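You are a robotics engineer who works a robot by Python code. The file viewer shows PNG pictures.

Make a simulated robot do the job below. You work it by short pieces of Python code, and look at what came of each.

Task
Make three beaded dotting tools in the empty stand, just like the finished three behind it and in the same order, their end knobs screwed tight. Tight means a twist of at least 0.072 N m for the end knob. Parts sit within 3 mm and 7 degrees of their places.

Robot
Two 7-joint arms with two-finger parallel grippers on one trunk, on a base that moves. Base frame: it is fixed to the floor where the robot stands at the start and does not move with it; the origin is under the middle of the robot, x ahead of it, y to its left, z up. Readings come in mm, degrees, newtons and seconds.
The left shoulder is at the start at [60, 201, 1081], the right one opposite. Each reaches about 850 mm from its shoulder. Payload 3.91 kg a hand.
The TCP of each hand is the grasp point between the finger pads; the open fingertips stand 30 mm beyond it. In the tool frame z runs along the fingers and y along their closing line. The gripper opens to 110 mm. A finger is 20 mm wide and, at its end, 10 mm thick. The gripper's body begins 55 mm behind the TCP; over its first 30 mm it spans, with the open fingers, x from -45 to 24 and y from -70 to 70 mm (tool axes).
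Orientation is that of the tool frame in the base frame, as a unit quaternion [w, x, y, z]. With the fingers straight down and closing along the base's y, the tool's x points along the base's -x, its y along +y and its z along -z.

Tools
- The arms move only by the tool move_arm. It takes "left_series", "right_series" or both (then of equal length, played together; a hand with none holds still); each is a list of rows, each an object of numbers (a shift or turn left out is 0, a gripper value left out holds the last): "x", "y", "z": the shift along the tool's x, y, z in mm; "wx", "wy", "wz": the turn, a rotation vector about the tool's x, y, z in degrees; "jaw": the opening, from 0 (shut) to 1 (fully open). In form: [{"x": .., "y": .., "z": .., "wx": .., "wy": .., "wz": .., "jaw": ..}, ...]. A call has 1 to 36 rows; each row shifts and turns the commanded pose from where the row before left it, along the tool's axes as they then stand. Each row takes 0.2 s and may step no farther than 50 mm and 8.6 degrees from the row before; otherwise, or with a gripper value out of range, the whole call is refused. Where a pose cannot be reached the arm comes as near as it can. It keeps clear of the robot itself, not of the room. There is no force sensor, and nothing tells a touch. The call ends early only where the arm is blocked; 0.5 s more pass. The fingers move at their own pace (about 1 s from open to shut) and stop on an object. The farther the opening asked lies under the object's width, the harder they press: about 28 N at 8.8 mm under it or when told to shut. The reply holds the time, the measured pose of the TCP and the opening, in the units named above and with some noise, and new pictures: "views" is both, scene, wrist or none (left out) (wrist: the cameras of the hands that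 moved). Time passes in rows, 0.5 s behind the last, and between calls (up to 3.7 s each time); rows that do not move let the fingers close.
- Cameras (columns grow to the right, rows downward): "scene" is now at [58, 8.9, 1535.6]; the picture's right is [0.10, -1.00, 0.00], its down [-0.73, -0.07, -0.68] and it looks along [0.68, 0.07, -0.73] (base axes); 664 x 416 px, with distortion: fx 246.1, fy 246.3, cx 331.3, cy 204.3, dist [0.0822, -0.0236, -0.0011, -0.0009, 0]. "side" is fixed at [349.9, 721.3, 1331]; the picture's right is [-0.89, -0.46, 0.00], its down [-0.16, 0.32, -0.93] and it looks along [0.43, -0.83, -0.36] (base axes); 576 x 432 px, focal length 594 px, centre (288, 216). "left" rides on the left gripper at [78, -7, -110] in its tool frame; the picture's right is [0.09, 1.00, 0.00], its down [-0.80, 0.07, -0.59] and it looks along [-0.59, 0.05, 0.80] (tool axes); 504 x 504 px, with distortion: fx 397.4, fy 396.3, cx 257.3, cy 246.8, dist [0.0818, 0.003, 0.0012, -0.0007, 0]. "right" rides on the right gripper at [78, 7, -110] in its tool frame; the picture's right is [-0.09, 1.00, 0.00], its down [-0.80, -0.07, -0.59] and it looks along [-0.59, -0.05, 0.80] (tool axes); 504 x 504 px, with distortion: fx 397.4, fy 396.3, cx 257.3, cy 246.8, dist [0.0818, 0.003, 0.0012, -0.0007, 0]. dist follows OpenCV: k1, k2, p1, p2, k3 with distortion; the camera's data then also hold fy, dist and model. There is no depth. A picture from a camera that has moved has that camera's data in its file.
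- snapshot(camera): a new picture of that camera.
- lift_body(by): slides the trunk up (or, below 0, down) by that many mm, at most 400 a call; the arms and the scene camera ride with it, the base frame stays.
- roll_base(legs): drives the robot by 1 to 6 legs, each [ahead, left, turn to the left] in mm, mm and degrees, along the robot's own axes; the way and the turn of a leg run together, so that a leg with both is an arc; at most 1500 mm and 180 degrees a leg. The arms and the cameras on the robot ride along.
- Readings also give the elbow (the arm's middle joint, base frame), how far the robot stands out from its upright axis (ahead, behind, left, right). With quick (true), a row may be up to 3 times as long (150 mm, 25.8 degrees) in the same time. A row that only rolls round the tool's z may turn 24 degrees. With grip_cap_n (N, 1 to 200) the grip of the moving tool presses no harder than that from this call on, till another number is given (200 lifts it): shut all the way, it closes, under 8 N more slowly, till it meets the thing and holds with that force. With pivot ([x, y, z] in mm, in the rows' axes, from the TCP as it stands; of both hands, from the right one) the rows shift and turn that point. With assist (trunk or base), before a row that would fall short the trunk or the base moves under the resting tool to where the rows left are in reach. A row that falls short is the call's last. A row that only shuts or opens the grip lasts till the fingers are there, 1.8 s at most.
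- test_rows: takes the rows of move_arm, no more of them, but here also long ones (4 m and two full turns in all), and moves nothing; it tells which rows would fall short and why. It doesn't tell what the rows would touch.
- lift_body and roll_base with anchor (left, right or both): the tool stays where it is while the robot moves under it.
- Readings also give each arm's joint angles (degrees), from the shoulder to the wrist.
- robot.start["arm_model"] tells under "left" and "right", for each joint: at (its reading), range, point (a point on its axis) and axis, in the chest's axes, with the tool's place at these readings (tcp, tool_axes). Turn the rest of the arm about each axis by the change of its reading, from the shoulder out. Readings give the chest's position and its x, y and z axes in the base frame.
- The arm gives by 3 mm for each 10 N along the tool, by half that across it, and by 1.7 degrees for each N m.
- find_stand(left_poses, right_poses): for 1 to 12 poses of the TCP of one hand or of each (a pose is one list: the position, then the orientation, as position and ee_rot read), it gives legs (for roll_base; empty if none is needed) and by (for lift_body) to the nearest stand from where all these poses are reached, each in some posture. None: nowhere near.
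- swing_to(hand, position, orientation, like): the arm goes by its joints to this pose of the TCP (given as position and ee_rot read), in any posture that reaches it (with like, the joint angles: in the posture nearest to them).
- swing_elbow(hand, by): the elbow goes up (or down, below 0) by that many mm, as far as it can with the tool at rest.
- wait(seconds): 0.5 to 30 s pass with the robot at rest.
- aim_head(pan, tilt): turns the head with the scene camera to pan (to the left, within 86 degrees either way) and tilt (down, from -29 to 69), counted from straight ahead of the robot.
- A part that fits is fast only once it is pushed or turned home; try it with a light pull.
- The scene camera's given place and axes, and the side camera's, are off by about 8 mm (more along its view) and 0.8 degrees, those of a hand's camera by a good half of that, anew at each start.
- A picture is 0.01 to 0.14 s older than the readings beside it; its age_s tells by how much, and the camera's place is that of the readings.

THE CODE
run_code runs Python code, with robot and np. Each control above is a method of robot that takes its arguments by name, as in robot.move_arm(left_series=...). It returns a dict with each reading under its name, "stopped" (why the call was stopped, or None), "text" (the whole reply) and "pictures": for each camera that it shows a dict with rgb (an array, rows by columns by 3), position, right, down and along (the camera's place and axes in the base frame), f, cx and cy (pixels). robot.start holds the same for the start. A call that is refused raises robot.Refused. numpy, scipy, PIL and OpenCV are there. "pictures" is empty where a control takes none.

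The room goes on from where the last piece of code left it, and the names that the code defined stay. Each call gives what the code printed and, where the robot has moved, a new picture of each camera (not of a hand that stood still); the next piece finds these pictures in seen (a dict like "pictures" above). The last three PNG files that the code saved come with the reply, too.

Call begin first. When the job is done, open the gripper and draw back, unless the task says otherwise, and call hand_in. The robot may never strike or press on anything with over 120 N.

Request:
begin()

```text
The code runs in /workdir/runs/start0.
clock: 0.0
left_position: [342.0, 159.9, 1246.9]
left_ee_rot: [-0.001, 0.0, 1.0, 0.0]
left_width: 110.1
left_joint angles: [-31.1, 2.5, -0.4, 88.0, -17.4, 99.6, 29.3]
left_elbow: [74.4, 309.3, 1397.7]
right_position: [365.8, -93.0, 1177.7]
right_ee_rot: [-0.001, 0.0, 1.0, -0.001]
right_width: 110.0
right_joint angles: [-31.3, 11.4, 3.2, 94.2, -17.1, 86.3, 37.4]
right_elbow: [116.5, -282.8, 1402.8]
trunk travel left (down, up): [-525.0, 65.0]
robot x, y, heading: [1.3, 0.3, -0.1]
stands out: [418.0, 287.0, 387.0, 356.0]
chest position: [1.2, -0.2, 1080.9]
chest axes: [[1.0, 0.0, -0.0012], [0.0, 1.0, -0.0002], [0.0012, 0.0002, 1.0]]
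head pan, tilt: [5.7, 47.2]
at 0 s; pictures: scene, right, left, side
```

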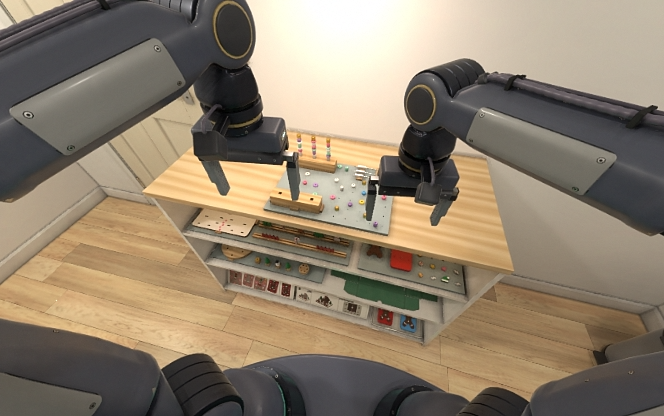

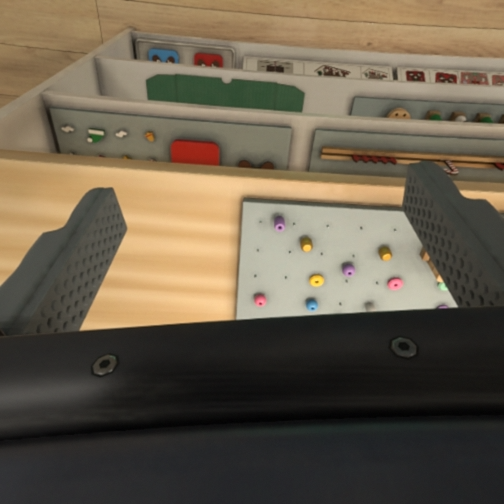

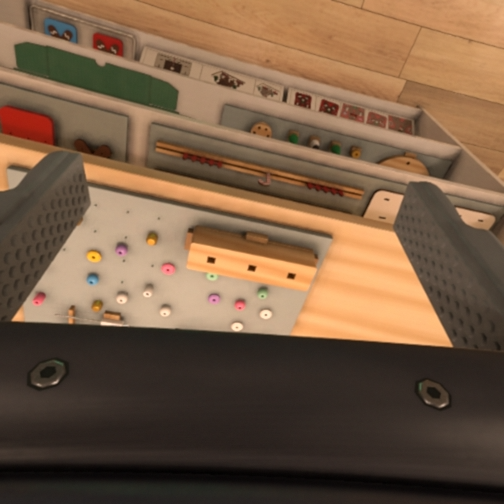

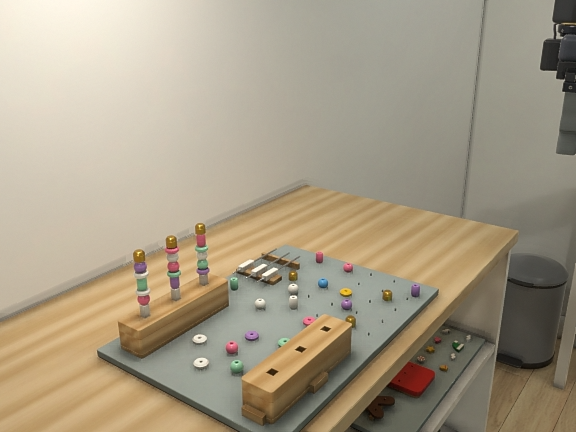

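```python
import cv2, json
from PIL import Image
print(robot.start.keys())
P=robot.start['pictures']
for k,v in P.items():
    print(k,{a:(b if a!='rgb' else b.shape) for a,b in v.items()})
def crop(rgb,box,scale,name):
    x0,y0,x1,y1=box
    im=cv2.resize(rgb[y0:y1,x0:x1],None,fx=scale,fy=scale,interpolation=cv2.INTER_CUBIC)
    Image.fromarray(im).save(name)
crop(P['side']['rgb'],(90,200,450,432),4,'a.png')
crop(P['scene']['rgb'],(250,120,410,250),7,'b.png')
print(robot.start['arm_model'])
```

```text
dict_keys(['stopped', 'text', 'clock', 'left_position', 'left_ee_rot', 'left_width', 'left_joint angles', 'left_elbow', 'right_position', 'right_ee_rot', 'right_width', 'right_joint angles', 'right_elbow', 'trunk travel left (down, up)', 'robot x, y, heading', 'stands out', 'chest position', 'chest axes', 'head pan, tilt', 'pictures', 'arm_model'])
scene {'position': array([  58. ,    8.9, 1535.6]), 'right': array([ 0.0991, -0.9951,  0.    ]), 'down': array([-0.7304, -0.0728, -0.6792]), 'along': array([ 0.6758,  0.0673, -0.734 ]), 'f': 246.1, 'cx': 331.3, 'cy': 204.3, 'fy': 246.3, 'dist': array([ 0.0822, -0.0236, -0.0011, -0.0009,  0.    ]), 'model': 'radial', 'age_s': 0.031, 'rgb': (416, 664, 3)}
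right {'position': array([ 287.2,  -86.5, 1289.2]), 'right': array([ 8.800e-02,  9.961e-01, -6.000e-04]), 'down': array([ 0.8013, -0.0705,  0.5941]), 'along': array([ 0.5918, -0.0527, -0.8043]), 'f': 397.4, 'cx': 257.3, 'cy': 246.8, 'fy': 396.3, 'dist': array([ 0.0818,  0.003 ,  0.0012, -0.0007,  0.    ]), 'model': 'radial', 'age_s': 0.032, 'rgb': (504, 504, 3)}
left {'position': array([ 265.9,  153.5, 1356.6]), 'right': array([-8.780e-02,  9.961e-01, -1.000e-04]), 'down': array([0.8007, 0.0706, 0.5948]), 'along': array([ 0.5926,  0.0521, -0.8038]), 'f': 397.4, 'cx': 257.3, 'cy': 246.8, 'fy': 396.3, 'dist': array([ 0.0818,  0.003 ,  0.0012, -0.0007,  0.    ]), 'model': 'radial', 'age_s': 0.04, 'rgb': (504, 504, 3)}
side {'position': array([ 349.9,  721.3, 1331. ]), 'right': array([-0.8862, -0.4634,  0.    ]), 'down': array([-0.1647,  0.315 , -0.9347]), 'along': array([ 0.4331, -0.8283, -0.3555]), 'f': 593.5, 'cx': 288.0, 'cy': 216.0, 'age_s': 0.109, 'rgb': (432, 576, 3)}
{'left': {'at': [-31.13, 2.48, -0.41, 88.01, -17.37, 99.62, 29.3], 'range': [[-129.0, 129.0], [-84.0, 118.0], [-147.0, 147.0], [2.0, 152.0], [-164.0, 164.0], [-115.0, 115.0], [-172.0, 172.0]], 'point': [[58.9, 146.1, -150.9], [58.7, 201.2, 0.3], [62.4, 233.8, 96.3], [70.9, 309.9, 320.2], [156.7, 261.7, 336.9], [339.0, 159.2, 372.6], [339.1, 159.2, 302.6]], 'axis': [[-0.0011, 0.3428, 0.9394], [0.5173, 0.8042, -0.2928], [-0.0359, -0.3214, -0.9463], [0.5112, 0.8077, -0.2938], [-0.8595, 0.4828, -0.1681], [0.4897, 0.8719, 0.0006], [-0.0012, 0.0, 1.0]], 'slides': [False, False, False, False, False, False, False], 'tcp': [339.3, 159.2, 167.6], 'tool_axes': [[-1.0, 0.0003, -0.0012], [0.0003, 1.0, 0.0], [0.0012, 0.0, -1.0]]}, 'right': {'at': [-31.34, 11.36, 3.18, 94.18, -17.06, 86.34, 37.39], 'range': [[-129.0, 129.0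], [-84.0, 118.0], [-147.0, 147.0], [2.0, 152.0], [-164.0, 164.0], [-115.0, 115.0], [-172.0, 172.0]], 'point': [[58.9, -146.4, -150.9], [58.7, -201.6, 0.3], [75.7, -225.9, 97.2], [115.2, -282.7, 323.5], [194.4, -222.2, 317.2], [362.6, -93.6, 303.9], [362.7, -93.6, 233.9]], 'axis': [[0.0011, 0.3431, -0.9393], [-0.5204, 0.8023, 0.2924], [0.1672, -0.2401, 0.9563], [-0.5661, 0.7707, 0.2925], [0.7929, 0.6062, -0.0627], [-0.6074, 0.7944, -0.0003], [0.0011, 0.0005, -1.0]], 'slides': [False, False, False, False, False, False, False], 'tcp': [362.8, -93.5, 98.9], 'tool_axes': [[-1.0, -0.0003, -0.0011], [-0.0003, 1.0, 0.0005], [0.0011, 0.0005, -1.0]]}}
at 0 s; pictures: a.png, b.png
```

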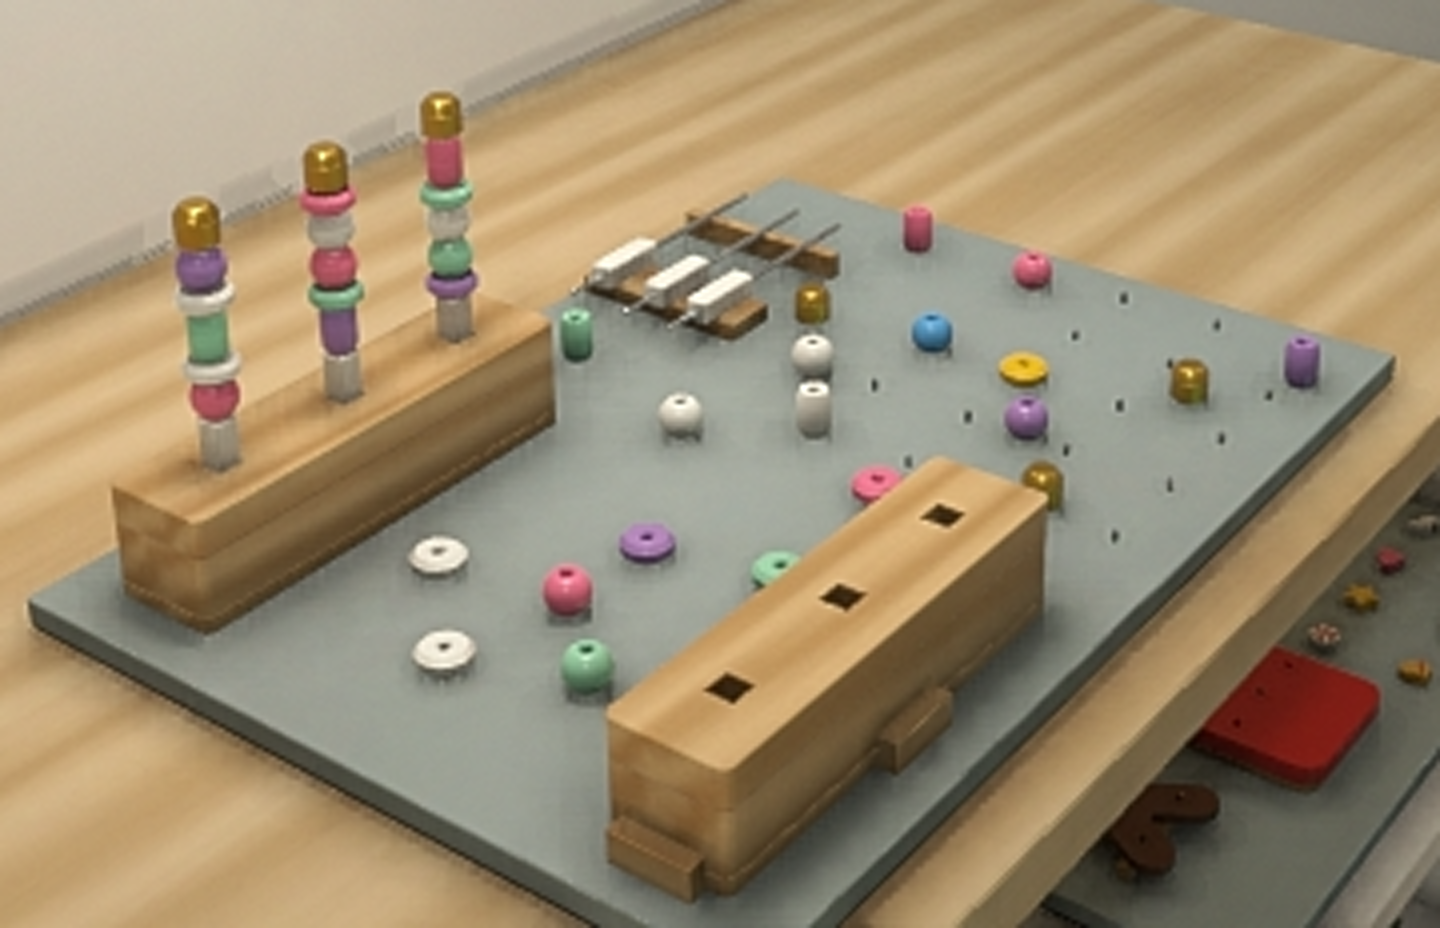

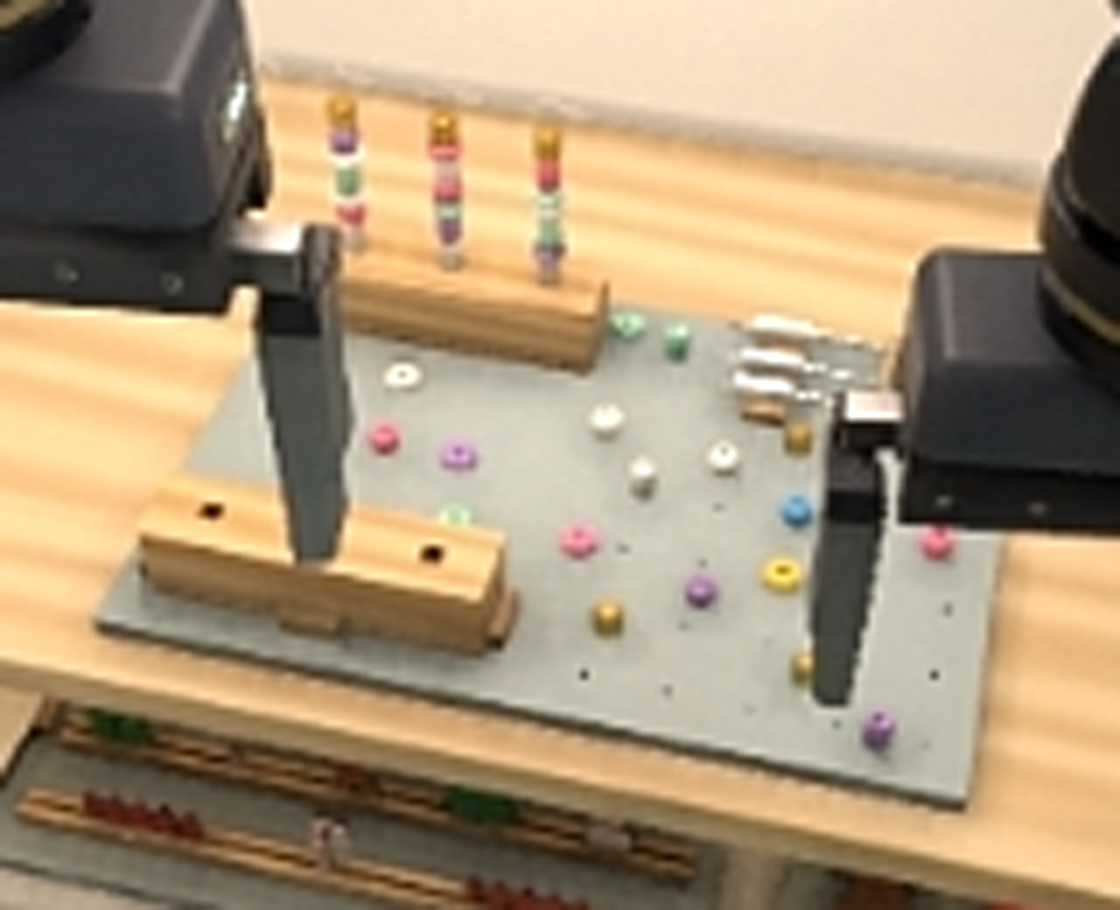

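```python
from scipy.spatial.transform import Rotation as Rot
np.set_printoptions(precision=2,suppress=True,linewidth=150)
def Kd(c):
    K=np.array([[c['f'],0,c['cx']],[0,c.get('fy',c['f']),c['cy']],[0,0,1.]])
    return K,np.array(c.get('dist',np.zeros(5)),float)
def Rc(c): return np.array([c['right'],c['down'],c['along']]).T
def ray(c,uv):
    K,d=Kd(c)
    n=cv2.undistortPoints(np.array(uv,float).reshape(1,1,2),K,d).ravel()
    v=Rc(c)@np.array([n[0],n[1],1]); return np.array(c['position'],float),v/np.linalg.norm(v)
def proj(c,X):
    K,d=Kd(c); X=np.array(X,float).reshape(-1,3)
    Xc=(X-c['position'])@Rc(c)
    uv,_=cv2.projectPoints(Xc,np.zeros(3),np.zeros(3),K,d); return uv.reshape(-1,2)
def tri(obs):
    A=np.zeros((3,3));b=np.zeros(3);rs=[]
    for c,uv in obs:
        o,v=ray(c,uv);M=np.eye(3)-np.outer(v,v);A+=M;b+=M@o;rs.append((o,M))
    X=np.linalg.solve(A,b)
    return X,[np.linalg.norm(M@(X-o)) for o,M in rs]
def onz(c,uv,z):
    o,v=ray(c,uv);return o+v*(z-o[2])/v[2]
sd=lambda x,y:(90+(x+.5)/4-.5,200+(y+.5)/4-.5)
sc=lambda x,y:(250+(x+.5)/7-.5,120+(y+.5)/7-.5)
for n,a,b in [('hole L',(729,688),(211,511)),('hole R',(942,516),(432,553)),('knob1',(196,222),(342,110)),('knob3',(441,114),(547,141)),('purple cyl',(1302,362),(878,731)),('blue',(931,332),(795,510)),('mat corner',(1393,358),(967,797)),('handle',(720,295),(765,385))]:
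    print(n,tri([(P['side'],sd(*a)),(P['scene'],sc(*b))]))
```

```text
hole L (array([626.26, 242.02, 945.09]), [np.float64(8.682060017767794), np.float64(8.682060017767814)])
hole R (array([611.22, 132.33, 943.62]), [np.float64(8.136103978525014), np.float64(8.136103978525046)])
knob1 (array([ 835.92,  207.71, 1031.2 ]), [np.float64(12.071559553973232), np.float64(12.071559553973179)])
knob3 (array([ 820.26,   98.48, 1030.9 ]), [np.float64(11.47822277879155), np.float64(11.478222778791691)])
purple cyl (array([555.41, -80.96, 908.74]), [np.float64(6.017621141565637), np.float64(6.01762114156562)])
blue (array([693.15, -41.46, 908.88]), [np.float64(8.11726267107086), np.float64(8.11726267107077)])
mat corner (array([ 530.16, -121.27,  897.84]), [np.float64(6.181308951694018), np.float64(6.181308951694158)])
handle (array([778.64, -23.34, 915.55]), [np.float64(10.29870655143541), np.float64(10.298706551435412)])
at 0 s; pictures: none, as the robot has not moved
```

```python
c=P['scene']
for z in (200,300,400): print('base front',z,onz(c,(332,355),z))
for uv in [(143,192),(514,271),(487,160),(186,152)]: print('table',onz(c,uv,888))
for uv in [(226,289),(426,345)]: print('foot',onz(c,uv,0))
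r=robot.aim_head(pan=0,tilt=69)
Image.fromarray(cv2.resize(r['pictures']['scene']['rgb'],None,fx=2,fy=2,interpolation=cv2.INTER_CUBIC)).save('a.png')
print(r['text'])
```

```text
base front 200 [339.05  33.21 200.  ]
base front 300 [318.01  31.39 300.  ]
base front 400 [296.97  29.57 400.  ]
table [646.36 749.93 888.  ]
table [ 452.76 -462.79  888.  ]
table [ 967.09 -551.02  888.  ]
table [896.75 720.8  888.  ]
foot [677.27 741.34  -0.  ]
foot [ 483.02 -468.24    0.  ]
clock: 1.2
left_position: [342.4, 160.0, 1247.3]
left_ee_rot: [-0.001, 0.0, 1.0, 0.0]
left_width: 110.1
left_joint angles: [-31.1, 2.6, -0.4, 87.8, -17.3, 99.7, 29.2]
left_elbow: [74.4, 309.3, 1397.7]
right_position: [366.1, -92.9, 1178.0]
right_ee_rot: [-0.001, 0.0, 1.0, -0.001]
right_width: 110.0
right_joint angles: [-31.3, 11.5, 3.2, 94.0, -17.0, 86.5, 37.3]
right_elbow: [117.1, -283.1, 1402.7]
trunk travel left (down, up): [-525.0, 65.0]
robot x, y, heading: [1.3, 0.3, -0.1]
stands out: [419.0, 287.0, 386.0, 356.0]
chest position: [1.2, -0.2, 1080.9]
chest axes: [[1.0, 0.0, -0.0012], [0.0, 1.0, -0.0002], [0.0012, 0.0002, 1.0]]
head pan, tilt: [0.0, 68.7]
at 1 s; pictures: scene, side, a.png
```

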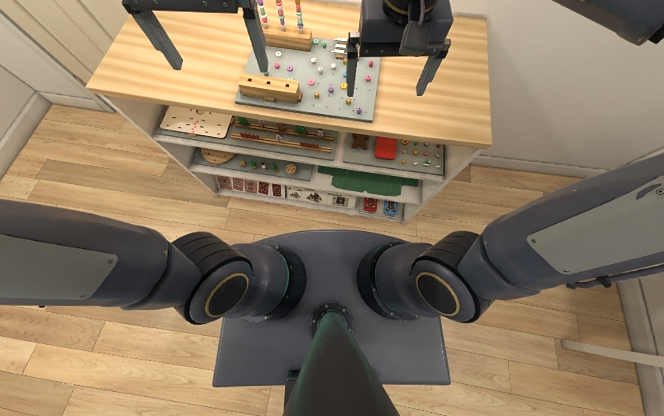

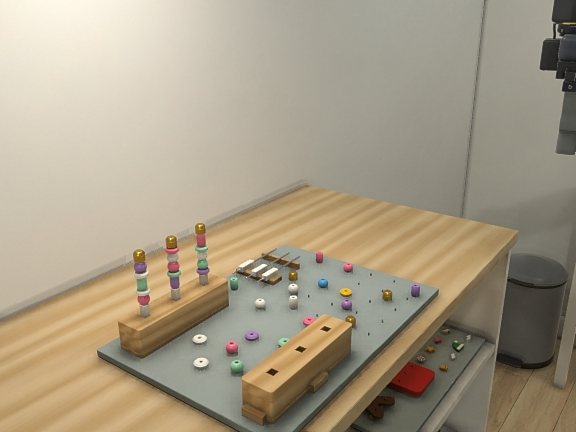

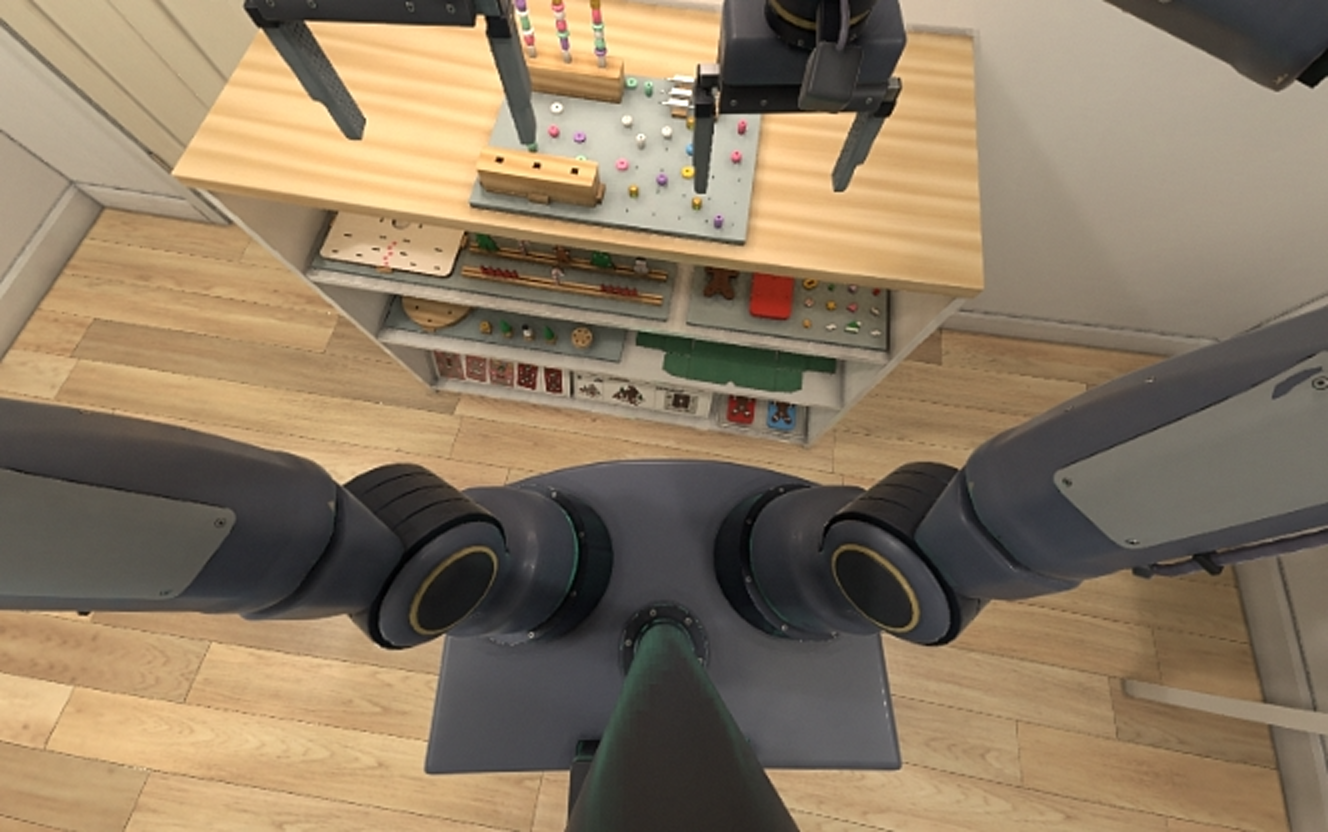

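```python
import pickle, time
S=r
LOG=[]
def q2R(q): return Rot.from_quat([q[1],q[2],q[3],q[0]]).as_matrix()
def R2q(R):
    q=Rot.from_matrix(R).as_quat(); return [float(q[3]),float(q[0]),float(q[1]),float(q[2])]
def pose(h,s=None):
    s=s or S
    return np.array(s[h+'_position'],float),q2R(s[h+'_ee_rot'])
def rx(a): return Rot.from_euler('x',a,degrees=True).as_matrix()
def ry(a): return Rot.from_euler('y',a,degrees=True).as_matrix()
def rz(a): return Rot.from_euler('z',a,degrees=True).as_matrix()
RD=np.diag([-1.,1,-1])
CMD={h:pose(h) for h in ('left','right')}
def mkrows(p0,R0,p1,R1,step=30,astep=7,n=None):
    rv=Rot.from_matrix(R0.T@R1).as_rotvec()
    if n is None: n=int(max(1,np.ceil(np.linalg.norm(p1-p0)/step),np.ceil(np.degrees(np.linalg.norm(rv))/astep)))
    rows=[];R=R0
    for i in range(n):
        d=R.T@(p1-p0)/n; w=np.degrees(rv)/n
        rows.append(dict(x=float(d[0]),y=float(d[1]),z=float(d[2]),wx=float(w[0]),wy=float(w[1]),wz=float(w[2])))
        R=R@Rot.from_rotvec(rv/n).as_matrix()
    return rows
def report(h):
    p,R=pose(h);pc,Rcm=CMD[h]
    print(h,'p',p,'err',p-pc,'rot',np.degrees(Rot.from_matrix(R@Rcm.T).as_rotvec()),'w',S[h+'_width'],'q',S[h+'_joint angles'],'stopped:',S['stopped'])
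def go(h,p=None,R=None,jaw=None,step=30,astep=7,views='none',quiet=False,**kw):
    global S
    p0,R0=CMD[h]
    p=p0 if p is None else np.array(p,float); R=R0 if R is None else R
    rows=mkrows(p0,R0,p,R,step,astep)
    if jaw is not None: rows[0]['jaw']=float(jaw)
    for i in range(0,len(rows),36):
        S=robot.move_arm(**{h+'_series':rows[i:i+36]},views=views,**kw)
        if S['stopped']: break
    CMD[h]=(p,R)
    if S['stopped']:
        print('STOPPED',S['stopped'],S['text']); CMD[h]=pose(h); raise RuntimeError('stopped')
    if not quiet: report(h)
    return S
def test(h,p,R,p0=None,R0=None):
    a,b=CMD[h]
    rows=mkrows(a,b,np.array(p,float),R,step=50,astep=8)
    return robot.test_rows(**{h+'_series':rows})['text']
go('right',[366,-93,1178],ry(30)@RD,views='wrist')
print(S['text'])
c=robot.snapshot(camera='right');print(c['text'],c.keys())
```

```text
right p [ 365.4  -93.7 1179.3] err [-0.6 -0.7  1.3] rot [ 0.   -0.09  0.  ] w 110.0 q [-24.9, 26.1, 1.4, 78.8, -3.5, 110.5, 31.5] stopped: None
clock: 3.3
left_position: [342.1, 160.2, 1246.9]
left_ee_rot: [-0.001, 0.0, 1.0, 0.0]
left_width: 110.1
left_joint angles: [-31.1, 2.5, -0.4, 88.0, -17.3, 99.7, 29.3]
left_elbow: [72.2, 310.3, 1401.1]
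right_position: [365.4, -93.7, 1179.3]
right_ee_rot: [-0.258, 0.0, 0.966, 0.0]
right_width: 110.0
right_joint angles: [-24.9, 26.1, 1.4, 78.8, -3.5, 110.5, 31.5]
right_elbow: [195.0, -249.2, 1389.3]
right joints allow a turn about the tool's z of: [170.0, -220.0]
trunk travel left (down, up): [-525.0, 65.0]
robot x, y, heading: [1.3, 0.3, -0.1]
stands out: [530.0, 287.0, 387.0, 319.0]
chest position: [1.4, -0.2, 1080.9]
chest axes: [[1.0, 0.0, -0.0014], [0.0, 1.0, -0.0002], [0.0014, 0.0002, 1.0]]
head pan, tilt: [0.0, 68.7]
taken dict_keys(['stopped', 'text', 'taken', 'pictures'])
at 3 s; pictures: scene, right, side
```

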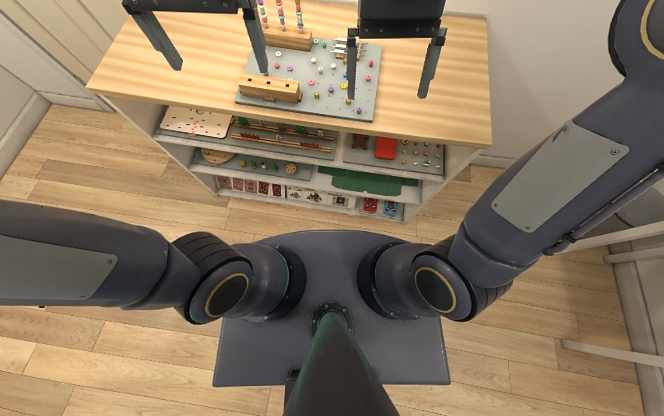

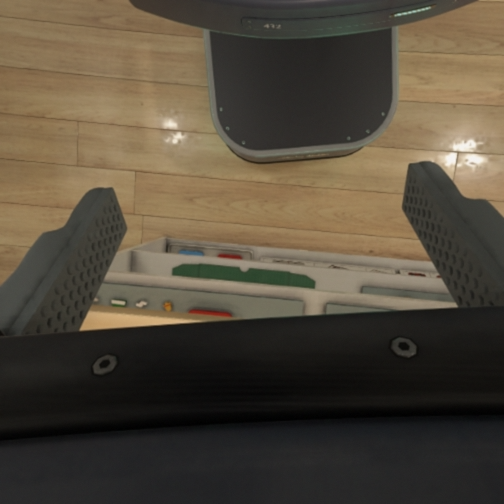

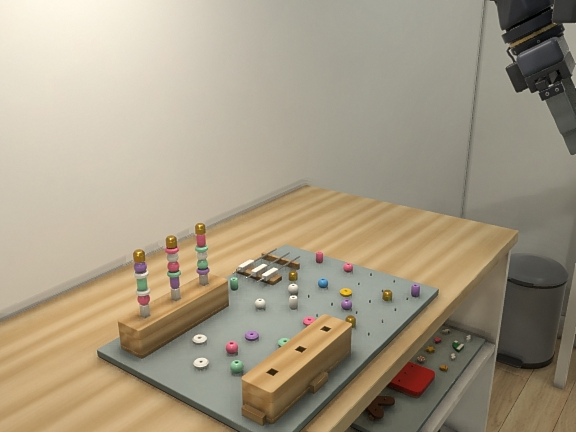

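```python
c=seen['right']
for z in (0,100,200,300): print(z,onz(c,(300,160),z),onz(c,(222,140),z),onz(c,(396,110),z))
print(onz(c,(167,239),0),onz(c,(430,262),0))
print('chest',tri([(c,(300,37)),(seen['scene'],(332,230))]))
for z in (800,900): print(onz(c,(300,37),z),onz(seen['scene'],(332,230),z))
```

```text
0 [227.55   2.32   0.  ] [ 144.72 -243.79    0.  ] [101.85 306.04   0.  ]
100 [237.   -4.5 100. ] [ 160.47 -231.88  100.  ] [120.87 276.11 100.  ]
200 [246.45 -11.32 200.  ] [ 176.23 -219.97  200.  ] [139.88 246.17 200.  ]
300 [255.89 -18.14 300.  ] [ 191.98 -208.06  300.  ] [158.9  216.24 300.  ]
[ 452.   -455.72    0.  ] [587.89 398.35   0.  ]
chest (array([196.73, -26.5 , 890.43]), [np.float64(25.336754978587287), np.float64(25.336754978587294)])
[159.92 -44.06 800.  ] [225.02  -1.67 800.  ]
[197.23 -52.47 900.  ] [197.73  -1.38 900.  ]
at 3 s; pictures: none, as the robot has not moved
```

```python
go('right',[366,-93,1178],RD)
S=robot.roll_base(legs=[[0,0,-9],[0,170,0],[180,0,0]])
print(S['text'])
CMD={h:pose(h) for h in ('left','right')}
S=robot.aim_head(pan=0,tilt=55)
```

```text
right p [ 363.7  -93.9 1179.1] err [-2.3 -0.9  1.1] rot [0.23 0.   0.  ] w 110.0 q [-31.4, 10.9, 3.2, 94.6, -17.0, 86.2, 37.4] stopped: None
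clock: 8.3
left_position: [568.5, 246.0, 1247.1]
left_ee_rot: [-0.002, 0.079, 0.997, 0.0]
left_width: 110.1
left_joint angles: [-31.1, 2.6, -0.5, 87.9, -17.3, 99.6, 29.2]
left_elbow: [327.1, 436.0, 1399.7]
right_position: [552.8, -9.4, 1180.0]
right_ee_rot: [0.0, 0.079, 0.997, 0.001]
right_width: 110.0
right_joint angles: [-31.4, 11.1, 3.2, 94.4, -17.0, 86.3, 37.4]
right_elbow: [274.7, -153.1, 1403.1]
trunk travel left (down, up): [-525.0, 65.0]
robot x, y, heading: [202.2, 142.9, -9.2]
stands out: [417.0, 287.0, 386.0, 357.0]
chest position: [208.4, 139.9, 1080.7]
chest axes: [[0.9875, -0.1574, -0.0016], [0.1574, 0.9875, -0.0002], [0.0016, -0.0001, 1.0]]
head pan, tilt: [0.0, 68.7]
at 10 s; pictures: scene, right, left, side
```

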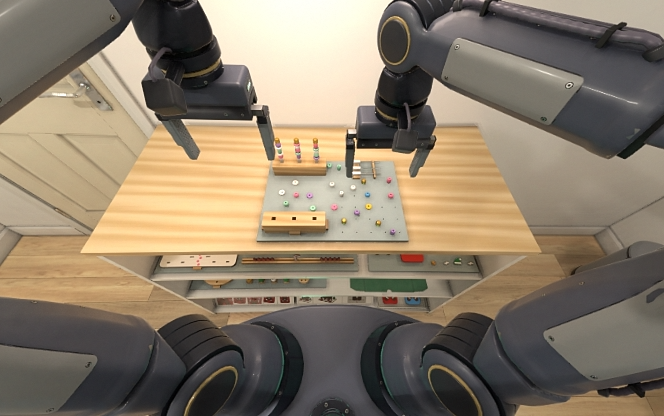

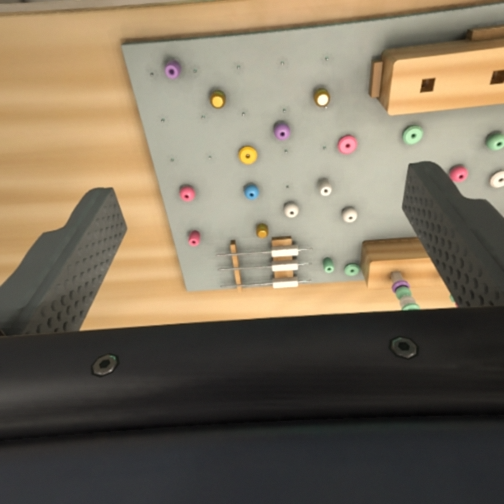

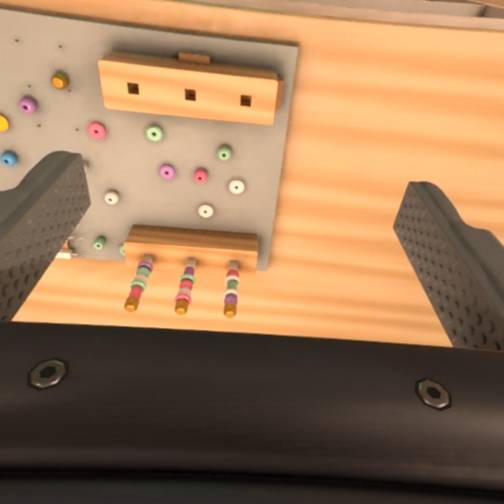

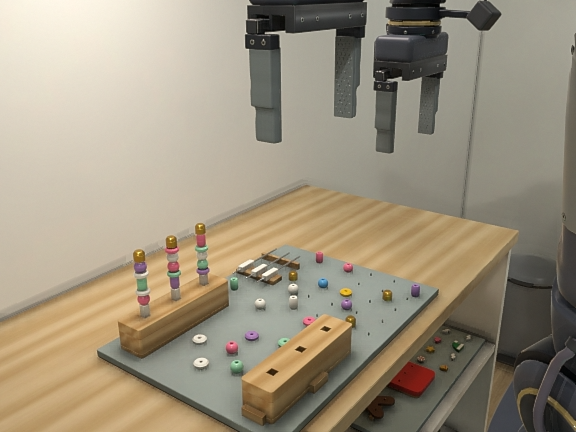

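```python
WR=rz(9.0)   # base -> work
def pose(h,s=None):
    s=s or S
    return WR@np.array(s[h+'_position'],float),WR@q2R(s[h+'_ee_rot'])
def camW(c):
    d=dict(c)
    for k in ('position','right','down','along'): d[k]=WR@np.array(c[k],float)
    return d
t=time.time()
A=[]
for i in range(6):
    S=robot.wait(seconds=0.5); c=robot.snapshot(camera='right')['pictures']['right']
    print(S['right_position'],S['right_ee_rot'],c['position'],c['right']*100,c['along']*100)
print(time.time()-t)
for i in range(5):
    S=robot.move_arm(right_series=[{'x':0}]); print(S['right_position'],S['right_ee_rot'],S['chest position'])
print(time.time()-t)
```

```text
[550.6, -8.0, 1180.5] [0.0, 0.079, 0.997, 0.001] [ 473.9   11.3 1288.8] [24.36 96.99  0.21] [ 57.68 -14.31 -80.42]
[550.7, -8.0, 1180.5] [0.0, 0.079, 0.997, 0.001] [ 474.    11.3 1288.8] [24.35 96.99  0.21] [ 57.68 -14.31 -80.42]
[550.7, -8.0, 1180.5] [0.0, 0.079, 0.997, 0.001] [ 474.    11.3 1288.8] [24.36 96.99  0.2 ] [ 57.68 -14.31 -80.42]
[550.7, -8.1, 1180.5] [0.0, 0.079, 0.997, 0.001] [ 474.    11.2 1288.8] [24.36 96.99  0.2 ] [ 57.68 -14.31 -80.42]
[550.7, -8.0, 1180.5] [0.0, 0.079, 0.997, 0.001] [ 474.    11.3 1288.8] [24.35 96.99  0.2 ] [ 57.68 -14.31 -80.42]
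[550.7, -8.0, 1180.5] [0.0, 0.079, 0.997, 0.001] [ 474.    11.3 1288.8] [24.36 96.99  0.21] [ 57.68 -14.31 -80.42]
8.408298969268799
[550.7, -8.0, 1180.5] [0.0, 0.079, 0.997, 0.001] [206.7, 143.0, 1080.5]
[550.7, -8.0, 1180.5] [0.0, 0.079, 0.997, 0.001] [206.7, 143.0, 1080.5]
[550.7, -8.0, 1180.5] [0.0, 0.079, 0.997, 0.001] [206.7, 143.0, 1080.5]
[550.7, -8.0, 1180.5] [0.0, 0.079, 0.997, 0.001] [206.7, 143.0, 1080.5]
[550.7, -8.0, 1180.5] [0.0, 0.079, 0.997, 0.001] [206.7, 143.0, 1080.5]
10.042445421218872
at 14 s; pictures: scene, side
```

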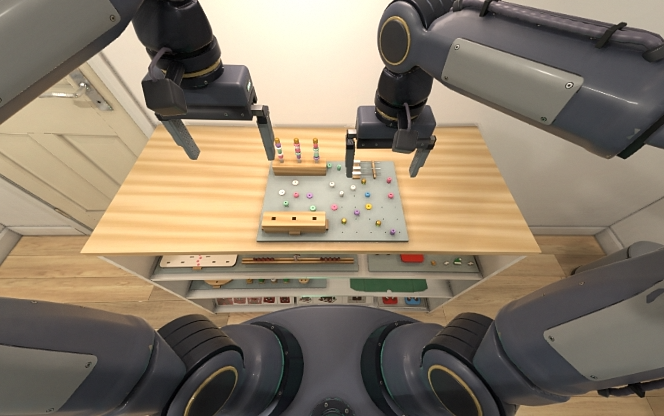

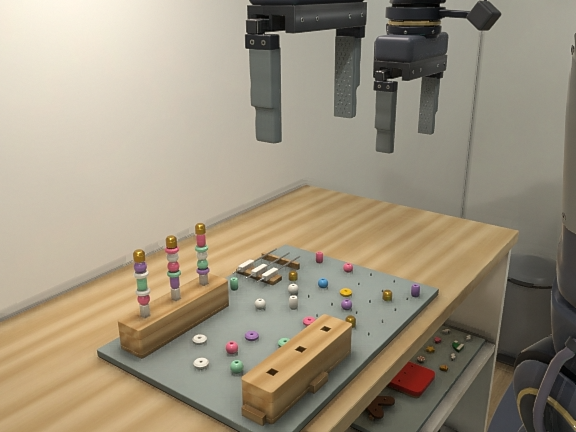

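```python
CMD={h:pose(h) for h in ('left','right')}
SHOTS=[]
def shot(h,tag=''):
    c=camW(robot.snapshot(camera=h)['pictures'][h])
    d=dict(h=h,cam=c,rgb=c['rgb'],tag=tag,i=len(SHOTS))
    if h in CMD:
        p,R=pose(h); d.update(p=p,R=R,w=S[h+'_width'],cmd=CMD[h],q=S[h+'_joint angles'])
    SHOTS.append(d); return d
def show(d,name,box=None,scale=2,flip=False):
    rgb=d['rgb'] if isinstance(d,dict) else d
    if box is not None: x0,y0,x1,y1=[int(v) for v in box]; rgb=rgb[y0:y1,x0:x1]
    im=cv2.resize(rgb,None,fx=scale,fy=scale,interpolation=cv2.INTER_CUBIC)
    if flip: im=im[::-1,::-1]
    Image.fromarray(im).save(name)
print(CMD)
go('left',[520,450,1200],RD)
go('right',[640,80,1100],RD)
d=shot('right');show(d,'a.png',(0,0,504,330),3)
go('right',[720,80,1000],RD)
d=shot('right');show(d,'b.png',(0,0,504,330),3)
```

```text
{'left': (array([ 523.12,  331.92, 1247.8 ]), array([[-1.,  0., -0.],
       [ 0.,  1., -0.],
       [ 0., -0., -1.]])), 'right': (array([ 545.17,   78.25, 1180.5 ]), array([[-1.,  0., -0.],
       [ 0.,  1.,  0.],
       [ 0.,  0., -1.]]))}
left p [ 519.23  449.76 1198.3 ] err [-0.77 -0.24 -1.7 ] rot [-0.02  0.23 -0.06] w 110.1 q [-20.3, -5.5, -11.0, 96.5, -20.8, 92.2, 9.2] stopped: None
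right p [ 639.83   80.18 1097.8 ] err [-0.17  0.18 -2.2 ] rot [ 0.11  0.01 -0.06] w 110.0 q [-24.4, 26.8, -0.2, 87.7, -18.7, 74.7, 30.6] stopped: None
right p [722.92  79.77 999.6 ] err [ 2.92 -0.23 -0.4 ] rot [ 0.11  0.12 -0.06] w 110.0 q [-17.9, 44.2, -2.0, 77.3, -19.5, 65.7, 25.6] stopped: None
at 19 s; pictures: scene, right, left, side, a.png, b.png
```

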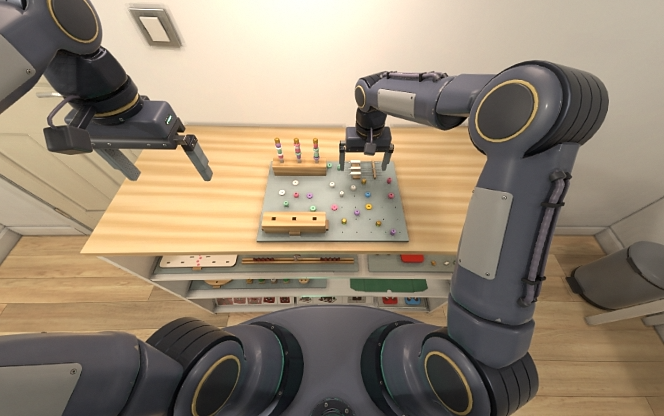

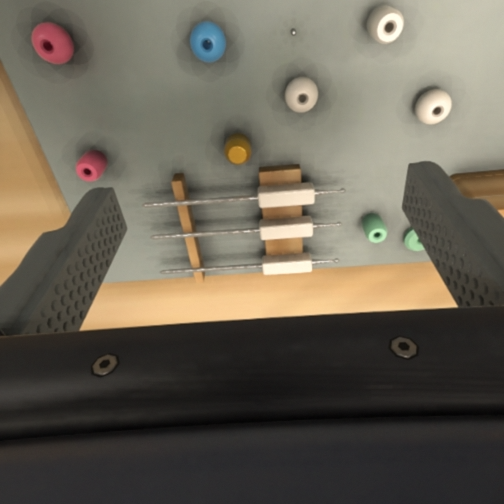

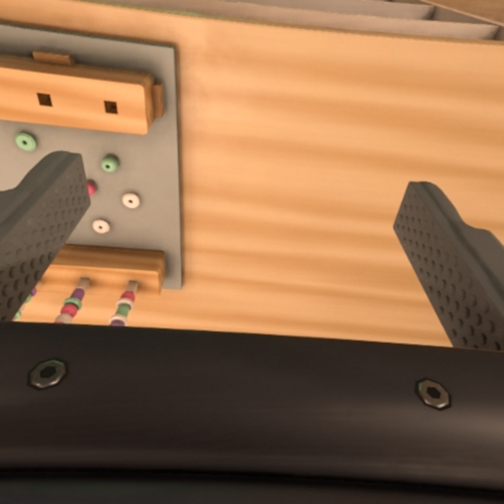

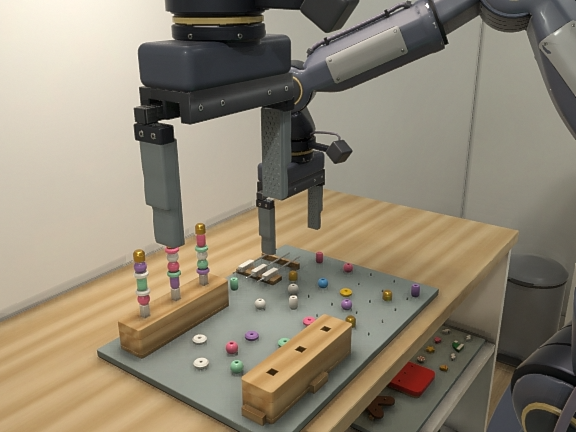

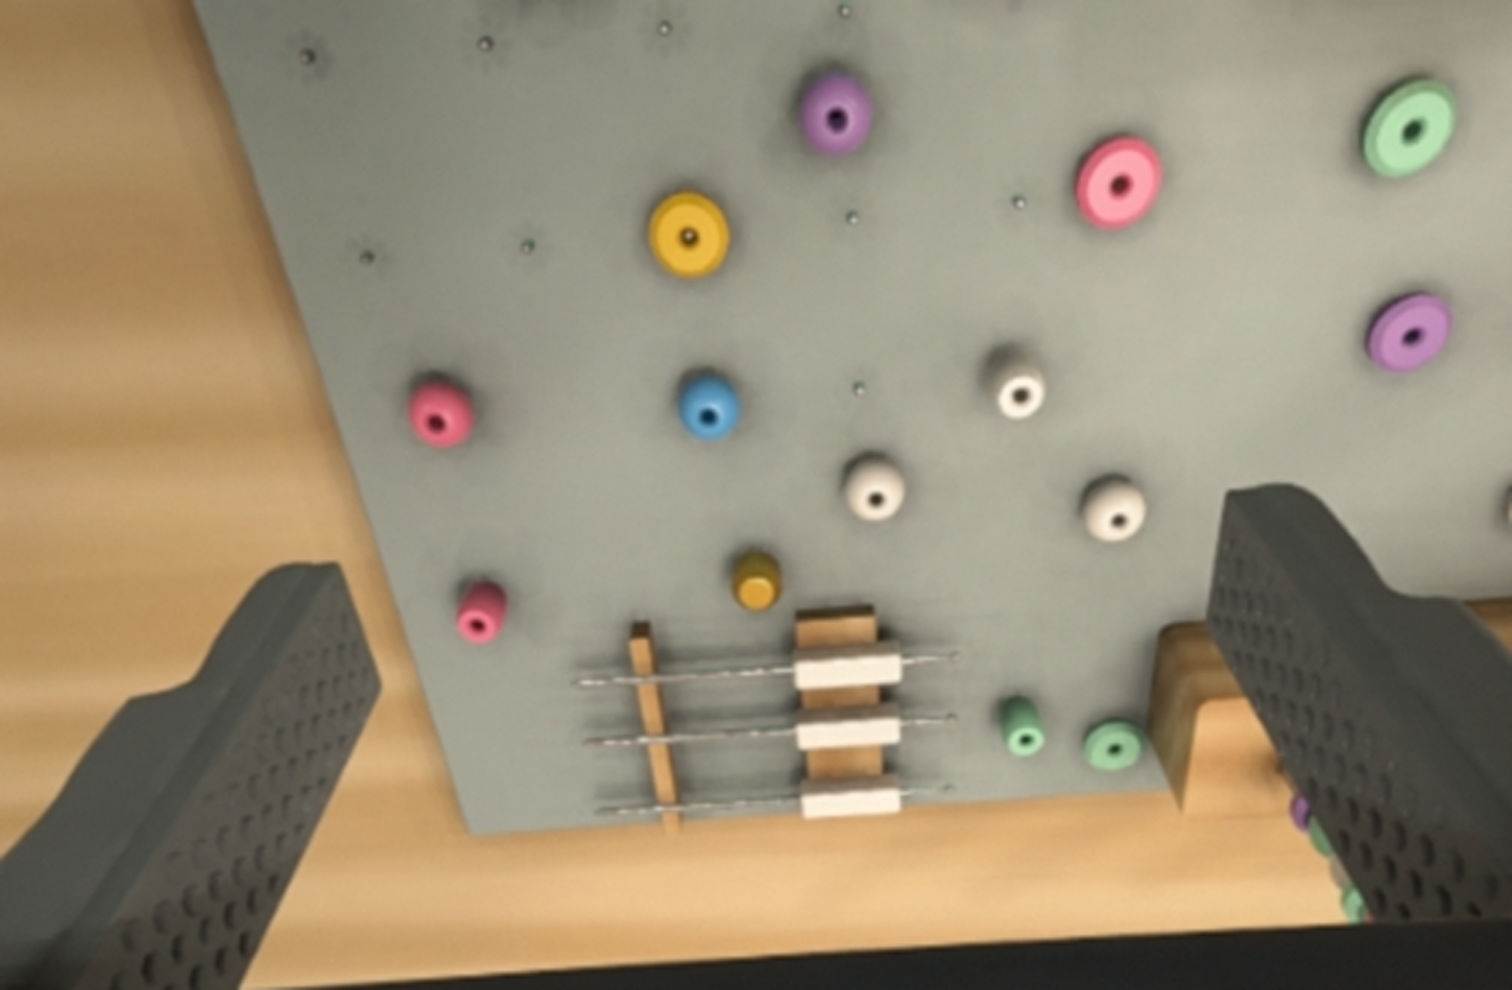

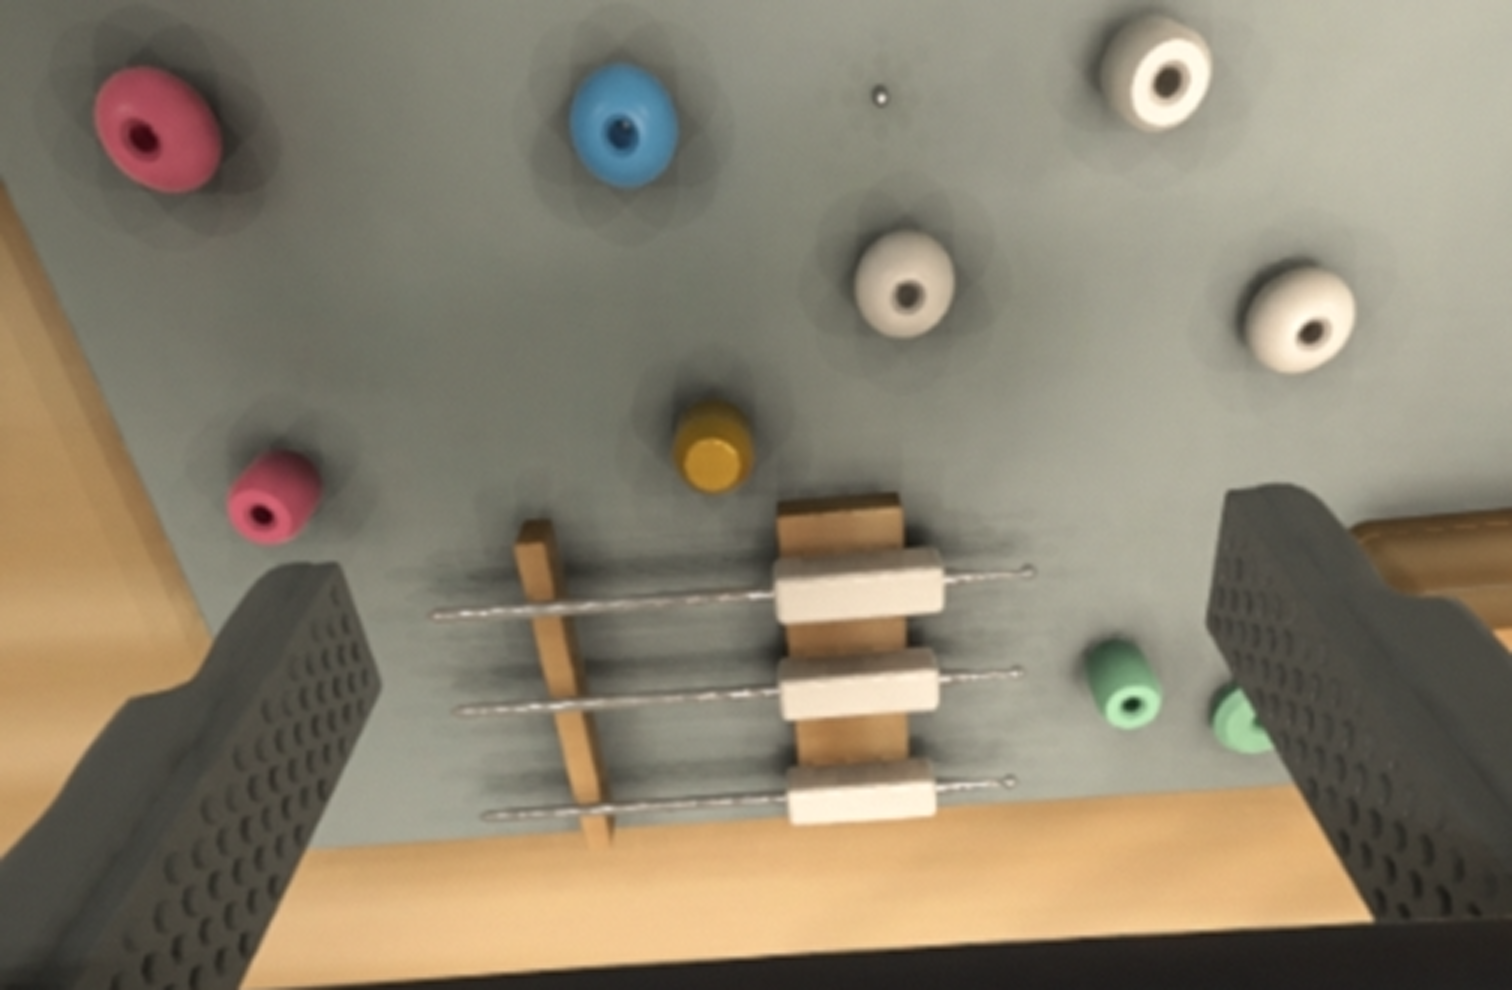

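```python
poses=[([690,60,1000],0,0,0),([650,60,1000],0,0,0),([650,110,1000],0,0,0),([610,110,1010],0,0,0),([600,50,1010],0,0,0),
([620,60,1040],30,0,0),([660,90,1020],60,0,0),([660,110,1020],90,0,0),([660,80,1040],45,0,10),([660,80,1030],-30,0,0),([660,70,1020],-60,0,0),([660,60,1020],-90,0,0),
([660,80,1040],-40,-15,0),([660,80,1030],0,0,-20),([660,80,1030],0,0,20),([660,80,1030],0,20,0),([660,80,1030],0,-20,0),([620,160,1080],0,0,0),([620,250,1090],0,0,0),([580,300,1060],0,0,0),([570,220,1060],0,0,0),([560,100,1090],0,0,0)]
t=time.time()
for p,yaw,a,b in poses:
    go('right',p,rz(yaw)@rx(a)@ry(b)@RD)
    shot('right','cal')
print(time.time()-t)
def montage(ds,name,cols=4,box=(0,0,504,330),scale=0.75):
    ims=[]
    for d in ds:
        rgb=d['rgb'] if isinstance(d,dict) else d
        im=cv2.resize(rgb[box[1]:box[3],box[0]:box[2]],None,fx=scale,fy=scale,interpolation=cv2.INTER_CUBIC).copy()
        if isinstance(d,dict): cv2.putText(im,str(d['i']),(3,15),0,0.5,(255,0,0),1)
        ims.append(im)
    while len(ims)%cols: ims.append(np.zeros_like(ims[0]))
    Image.fromarray(np.vstack([np.hstack(ims[i:i+cols]) for i in range(0,len(ims),cols)])).save(name)
montage(SHOTS,'a.png')
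```

```text
right p [689.56  61.53 998.  ] err [-0.44  1.53 -2.  ] rot [ 0.12 -0.11 -0.06] w 110.0 q [-17.4, 38.4, -2.5, 86.8, -20.1, 61.7, 26.0] stopped: None
right p [649.85  60.4  999.  ] err [-0.15  0.4  -1.  ] rot [ 0.12 -0.11 -0.06] w 110.0 q [-19.3, 33.0, -2.8, 96.2, -20.8, 58.3, 29.0] stopped: None
right p [650.3  109.38 998.9 ] err [ 0.3  -0.62 -1.1 ] rot [ 0.11  0.01 -0.06] w 110.0 q [-24.2, 37.1, -1.9, 92.9, -20.2, 59.5, 34.3] stopped: None
right p [ 610.88  108.3  1008.1 ] err [ 0.88 -1.7  -1.9 ] rot [ 0.12 -0.11 -0.06] w 110.0 q [-26.6, 31.5, -1.8, 101.0, -20.4, 57.7, 37.5] stopped: None
right p [ 600.49   49.85 1009.4 ] err [ 0.49 -0.15 -0.6 ] rot [ 0.23  0.02 -0.06] w 110.0 q [-21.1, 25.2, -3.4, 106.3, -21.0, 56.6, 30.8] stopped: None
right p [ 620.25   59.36 1038.8 ] err [ 0.25 -0.64 -1.2 ] rot [ 0.08 -0.22 -0.02] w 110.0 q [-17.8, 25.9, 3.3, 99.4, -22.6, 63.7, 2.6] stopped: None
right p [ 660.46   91.24 1019.  ] err [ 0.46  1.24 -1.  ] rot [0.25 0.04 0.18] w 110.0 q [-14.7, 35.5, 9.3, 90.4, -26.3, 64.9, -24.2] stopped: None
right p [ 659.32  110.6  1019.3 ] err [-0.68  0.6  -0.7 ] rot [-0.22 -0.26  0.24] w 110.0 q [-12.9, 37.7, 15.6, 89.4, -30.4, 66.5, -48.8] stopped: None
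right p [ 660.58   80.23 1039.6 ] err [ 0.58  0.23 -0.4 ] rot [ 0.24  0.26 -0.03] w 110.0 q [-19.3, 38.6, 4.5, 82.0, -24.6, 79.0, -11.5] stopped: None
right p [ 660.72   80.65 1028.9 ] err [ 0.72  0.65 -1.1 ] rot [-0.09  0.13 -0.26] w 110.0 q [-28.3, 34.0, -11.1, 90.3, -14.3, 63.5, 56.1] stopped: None
right p [ 660.43   70.99 1018.4 ] err [ 0.43  0.99 -1.6 ] rot [ 0.26  0.   -0.06] w 110.0 q [-31.4, 34.8, -18.2, 91.6, -10.0, 60.8, 81.2] stopped: None
right p [ 660.1   59.6 1018.2] err [ 0.1 -0.4 -1.8] rot [ 0.17 -0.15 -0.17] w 110.0 q [-35.7, 35.1, -25.7, 92.3, -5.6, 60.0, 106.6] stopped: None
right p [ 660.03   81.15 1038.5 ] err [ 0.03  1.15 -1.5 ] rot [ 0.08 -0.03  0.  ] w 110.0 q [-31.9, 42.1, -13.8, 79.1, -16.5, 80.9, 67.3] stopped: None
right p [ 661.05   80.5  1028.5 ] err [ 1.05  0.5  -1.5 ] rot [-0.23 -0.25 -0.13] w 110.0 q [-30.9, 26.3, -9.2, 106.1, -34.3, 41.1, 44.2] stopped: None
right p [ 662.58   81.05 1030.2 ] err [2.58 1.05 0.2 ] rot [-0.09  0.09 -0.07] w 110.0 q [-18.3, 44.3, -1.6, 73.7, -11.0, 87.5, 23.4] stopped: None
right p [ 661.47   81.68 1028.6 ] err [ 1.47  1.68 -1.4 ] rot [ 0.   -0.27 -0.02] w 110.0 q [-9.0, 29.8, 3.6, 94.1, -2.3, 55.9, 13.3] stopped: None
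right p [ 661.19   82.14 1028.3 ] err [ 1.19  2.14 -1.7 ] rot [-0.34 -0.07  0.15] w 110.0 q [-34.0, 41.1, -9.7, 85.8, -30.6, 75.0, 39.3] stopped: None
right p [ 619.49  162.61 1079.2 ] err [-0.51  2.61 -0.8 ] rot [-0.22 -0.13  0.05] w 110.0 q [-34.9, 32.9, -1.9, 87.7, -16.9, 71.4, 40.2] stopped: None
right p [ 620.56  251.07 1090.3 ] err [0.56 1.07 0.3 ] rot [-0.11 -0.12  0.05] w 110.0 q [-41.7, 42.3, -0.1, 74.9, -15.3, 76.6, 46.9] stopped: None
right p [ 581.41  302.68 1058.1 ] err [ 1.41  2.68 -1.9 ] rot [-0.1  -0.24  0.05] w 110.0 q [-47.4, 46.3, 0.7, 77.6, -14.8, 71.6, 54.4] stopped: None
right p [ 571.42  220.   1060.4 ] err [ 1.42 -0.    0.4 ] rot [ 0.26 -0.32  0.05] w 110.0 q [-42.5, 34.9, -0.6, 92.2, -15.8, 67.0, 49.8] stopped: None
right p [ 559.69   99.07 1089.7 ] err [-0.31 -0.93 -0.3 ] rot [ 0.02 -0.23 -0.06] w 110.0 q [-34.3, 18.6, -3.5, 103.3, -17.2, 69.4, 38.5] stopped: None
42.42086410522461
at 52 s; pictures: scene, right, side, a.png
```

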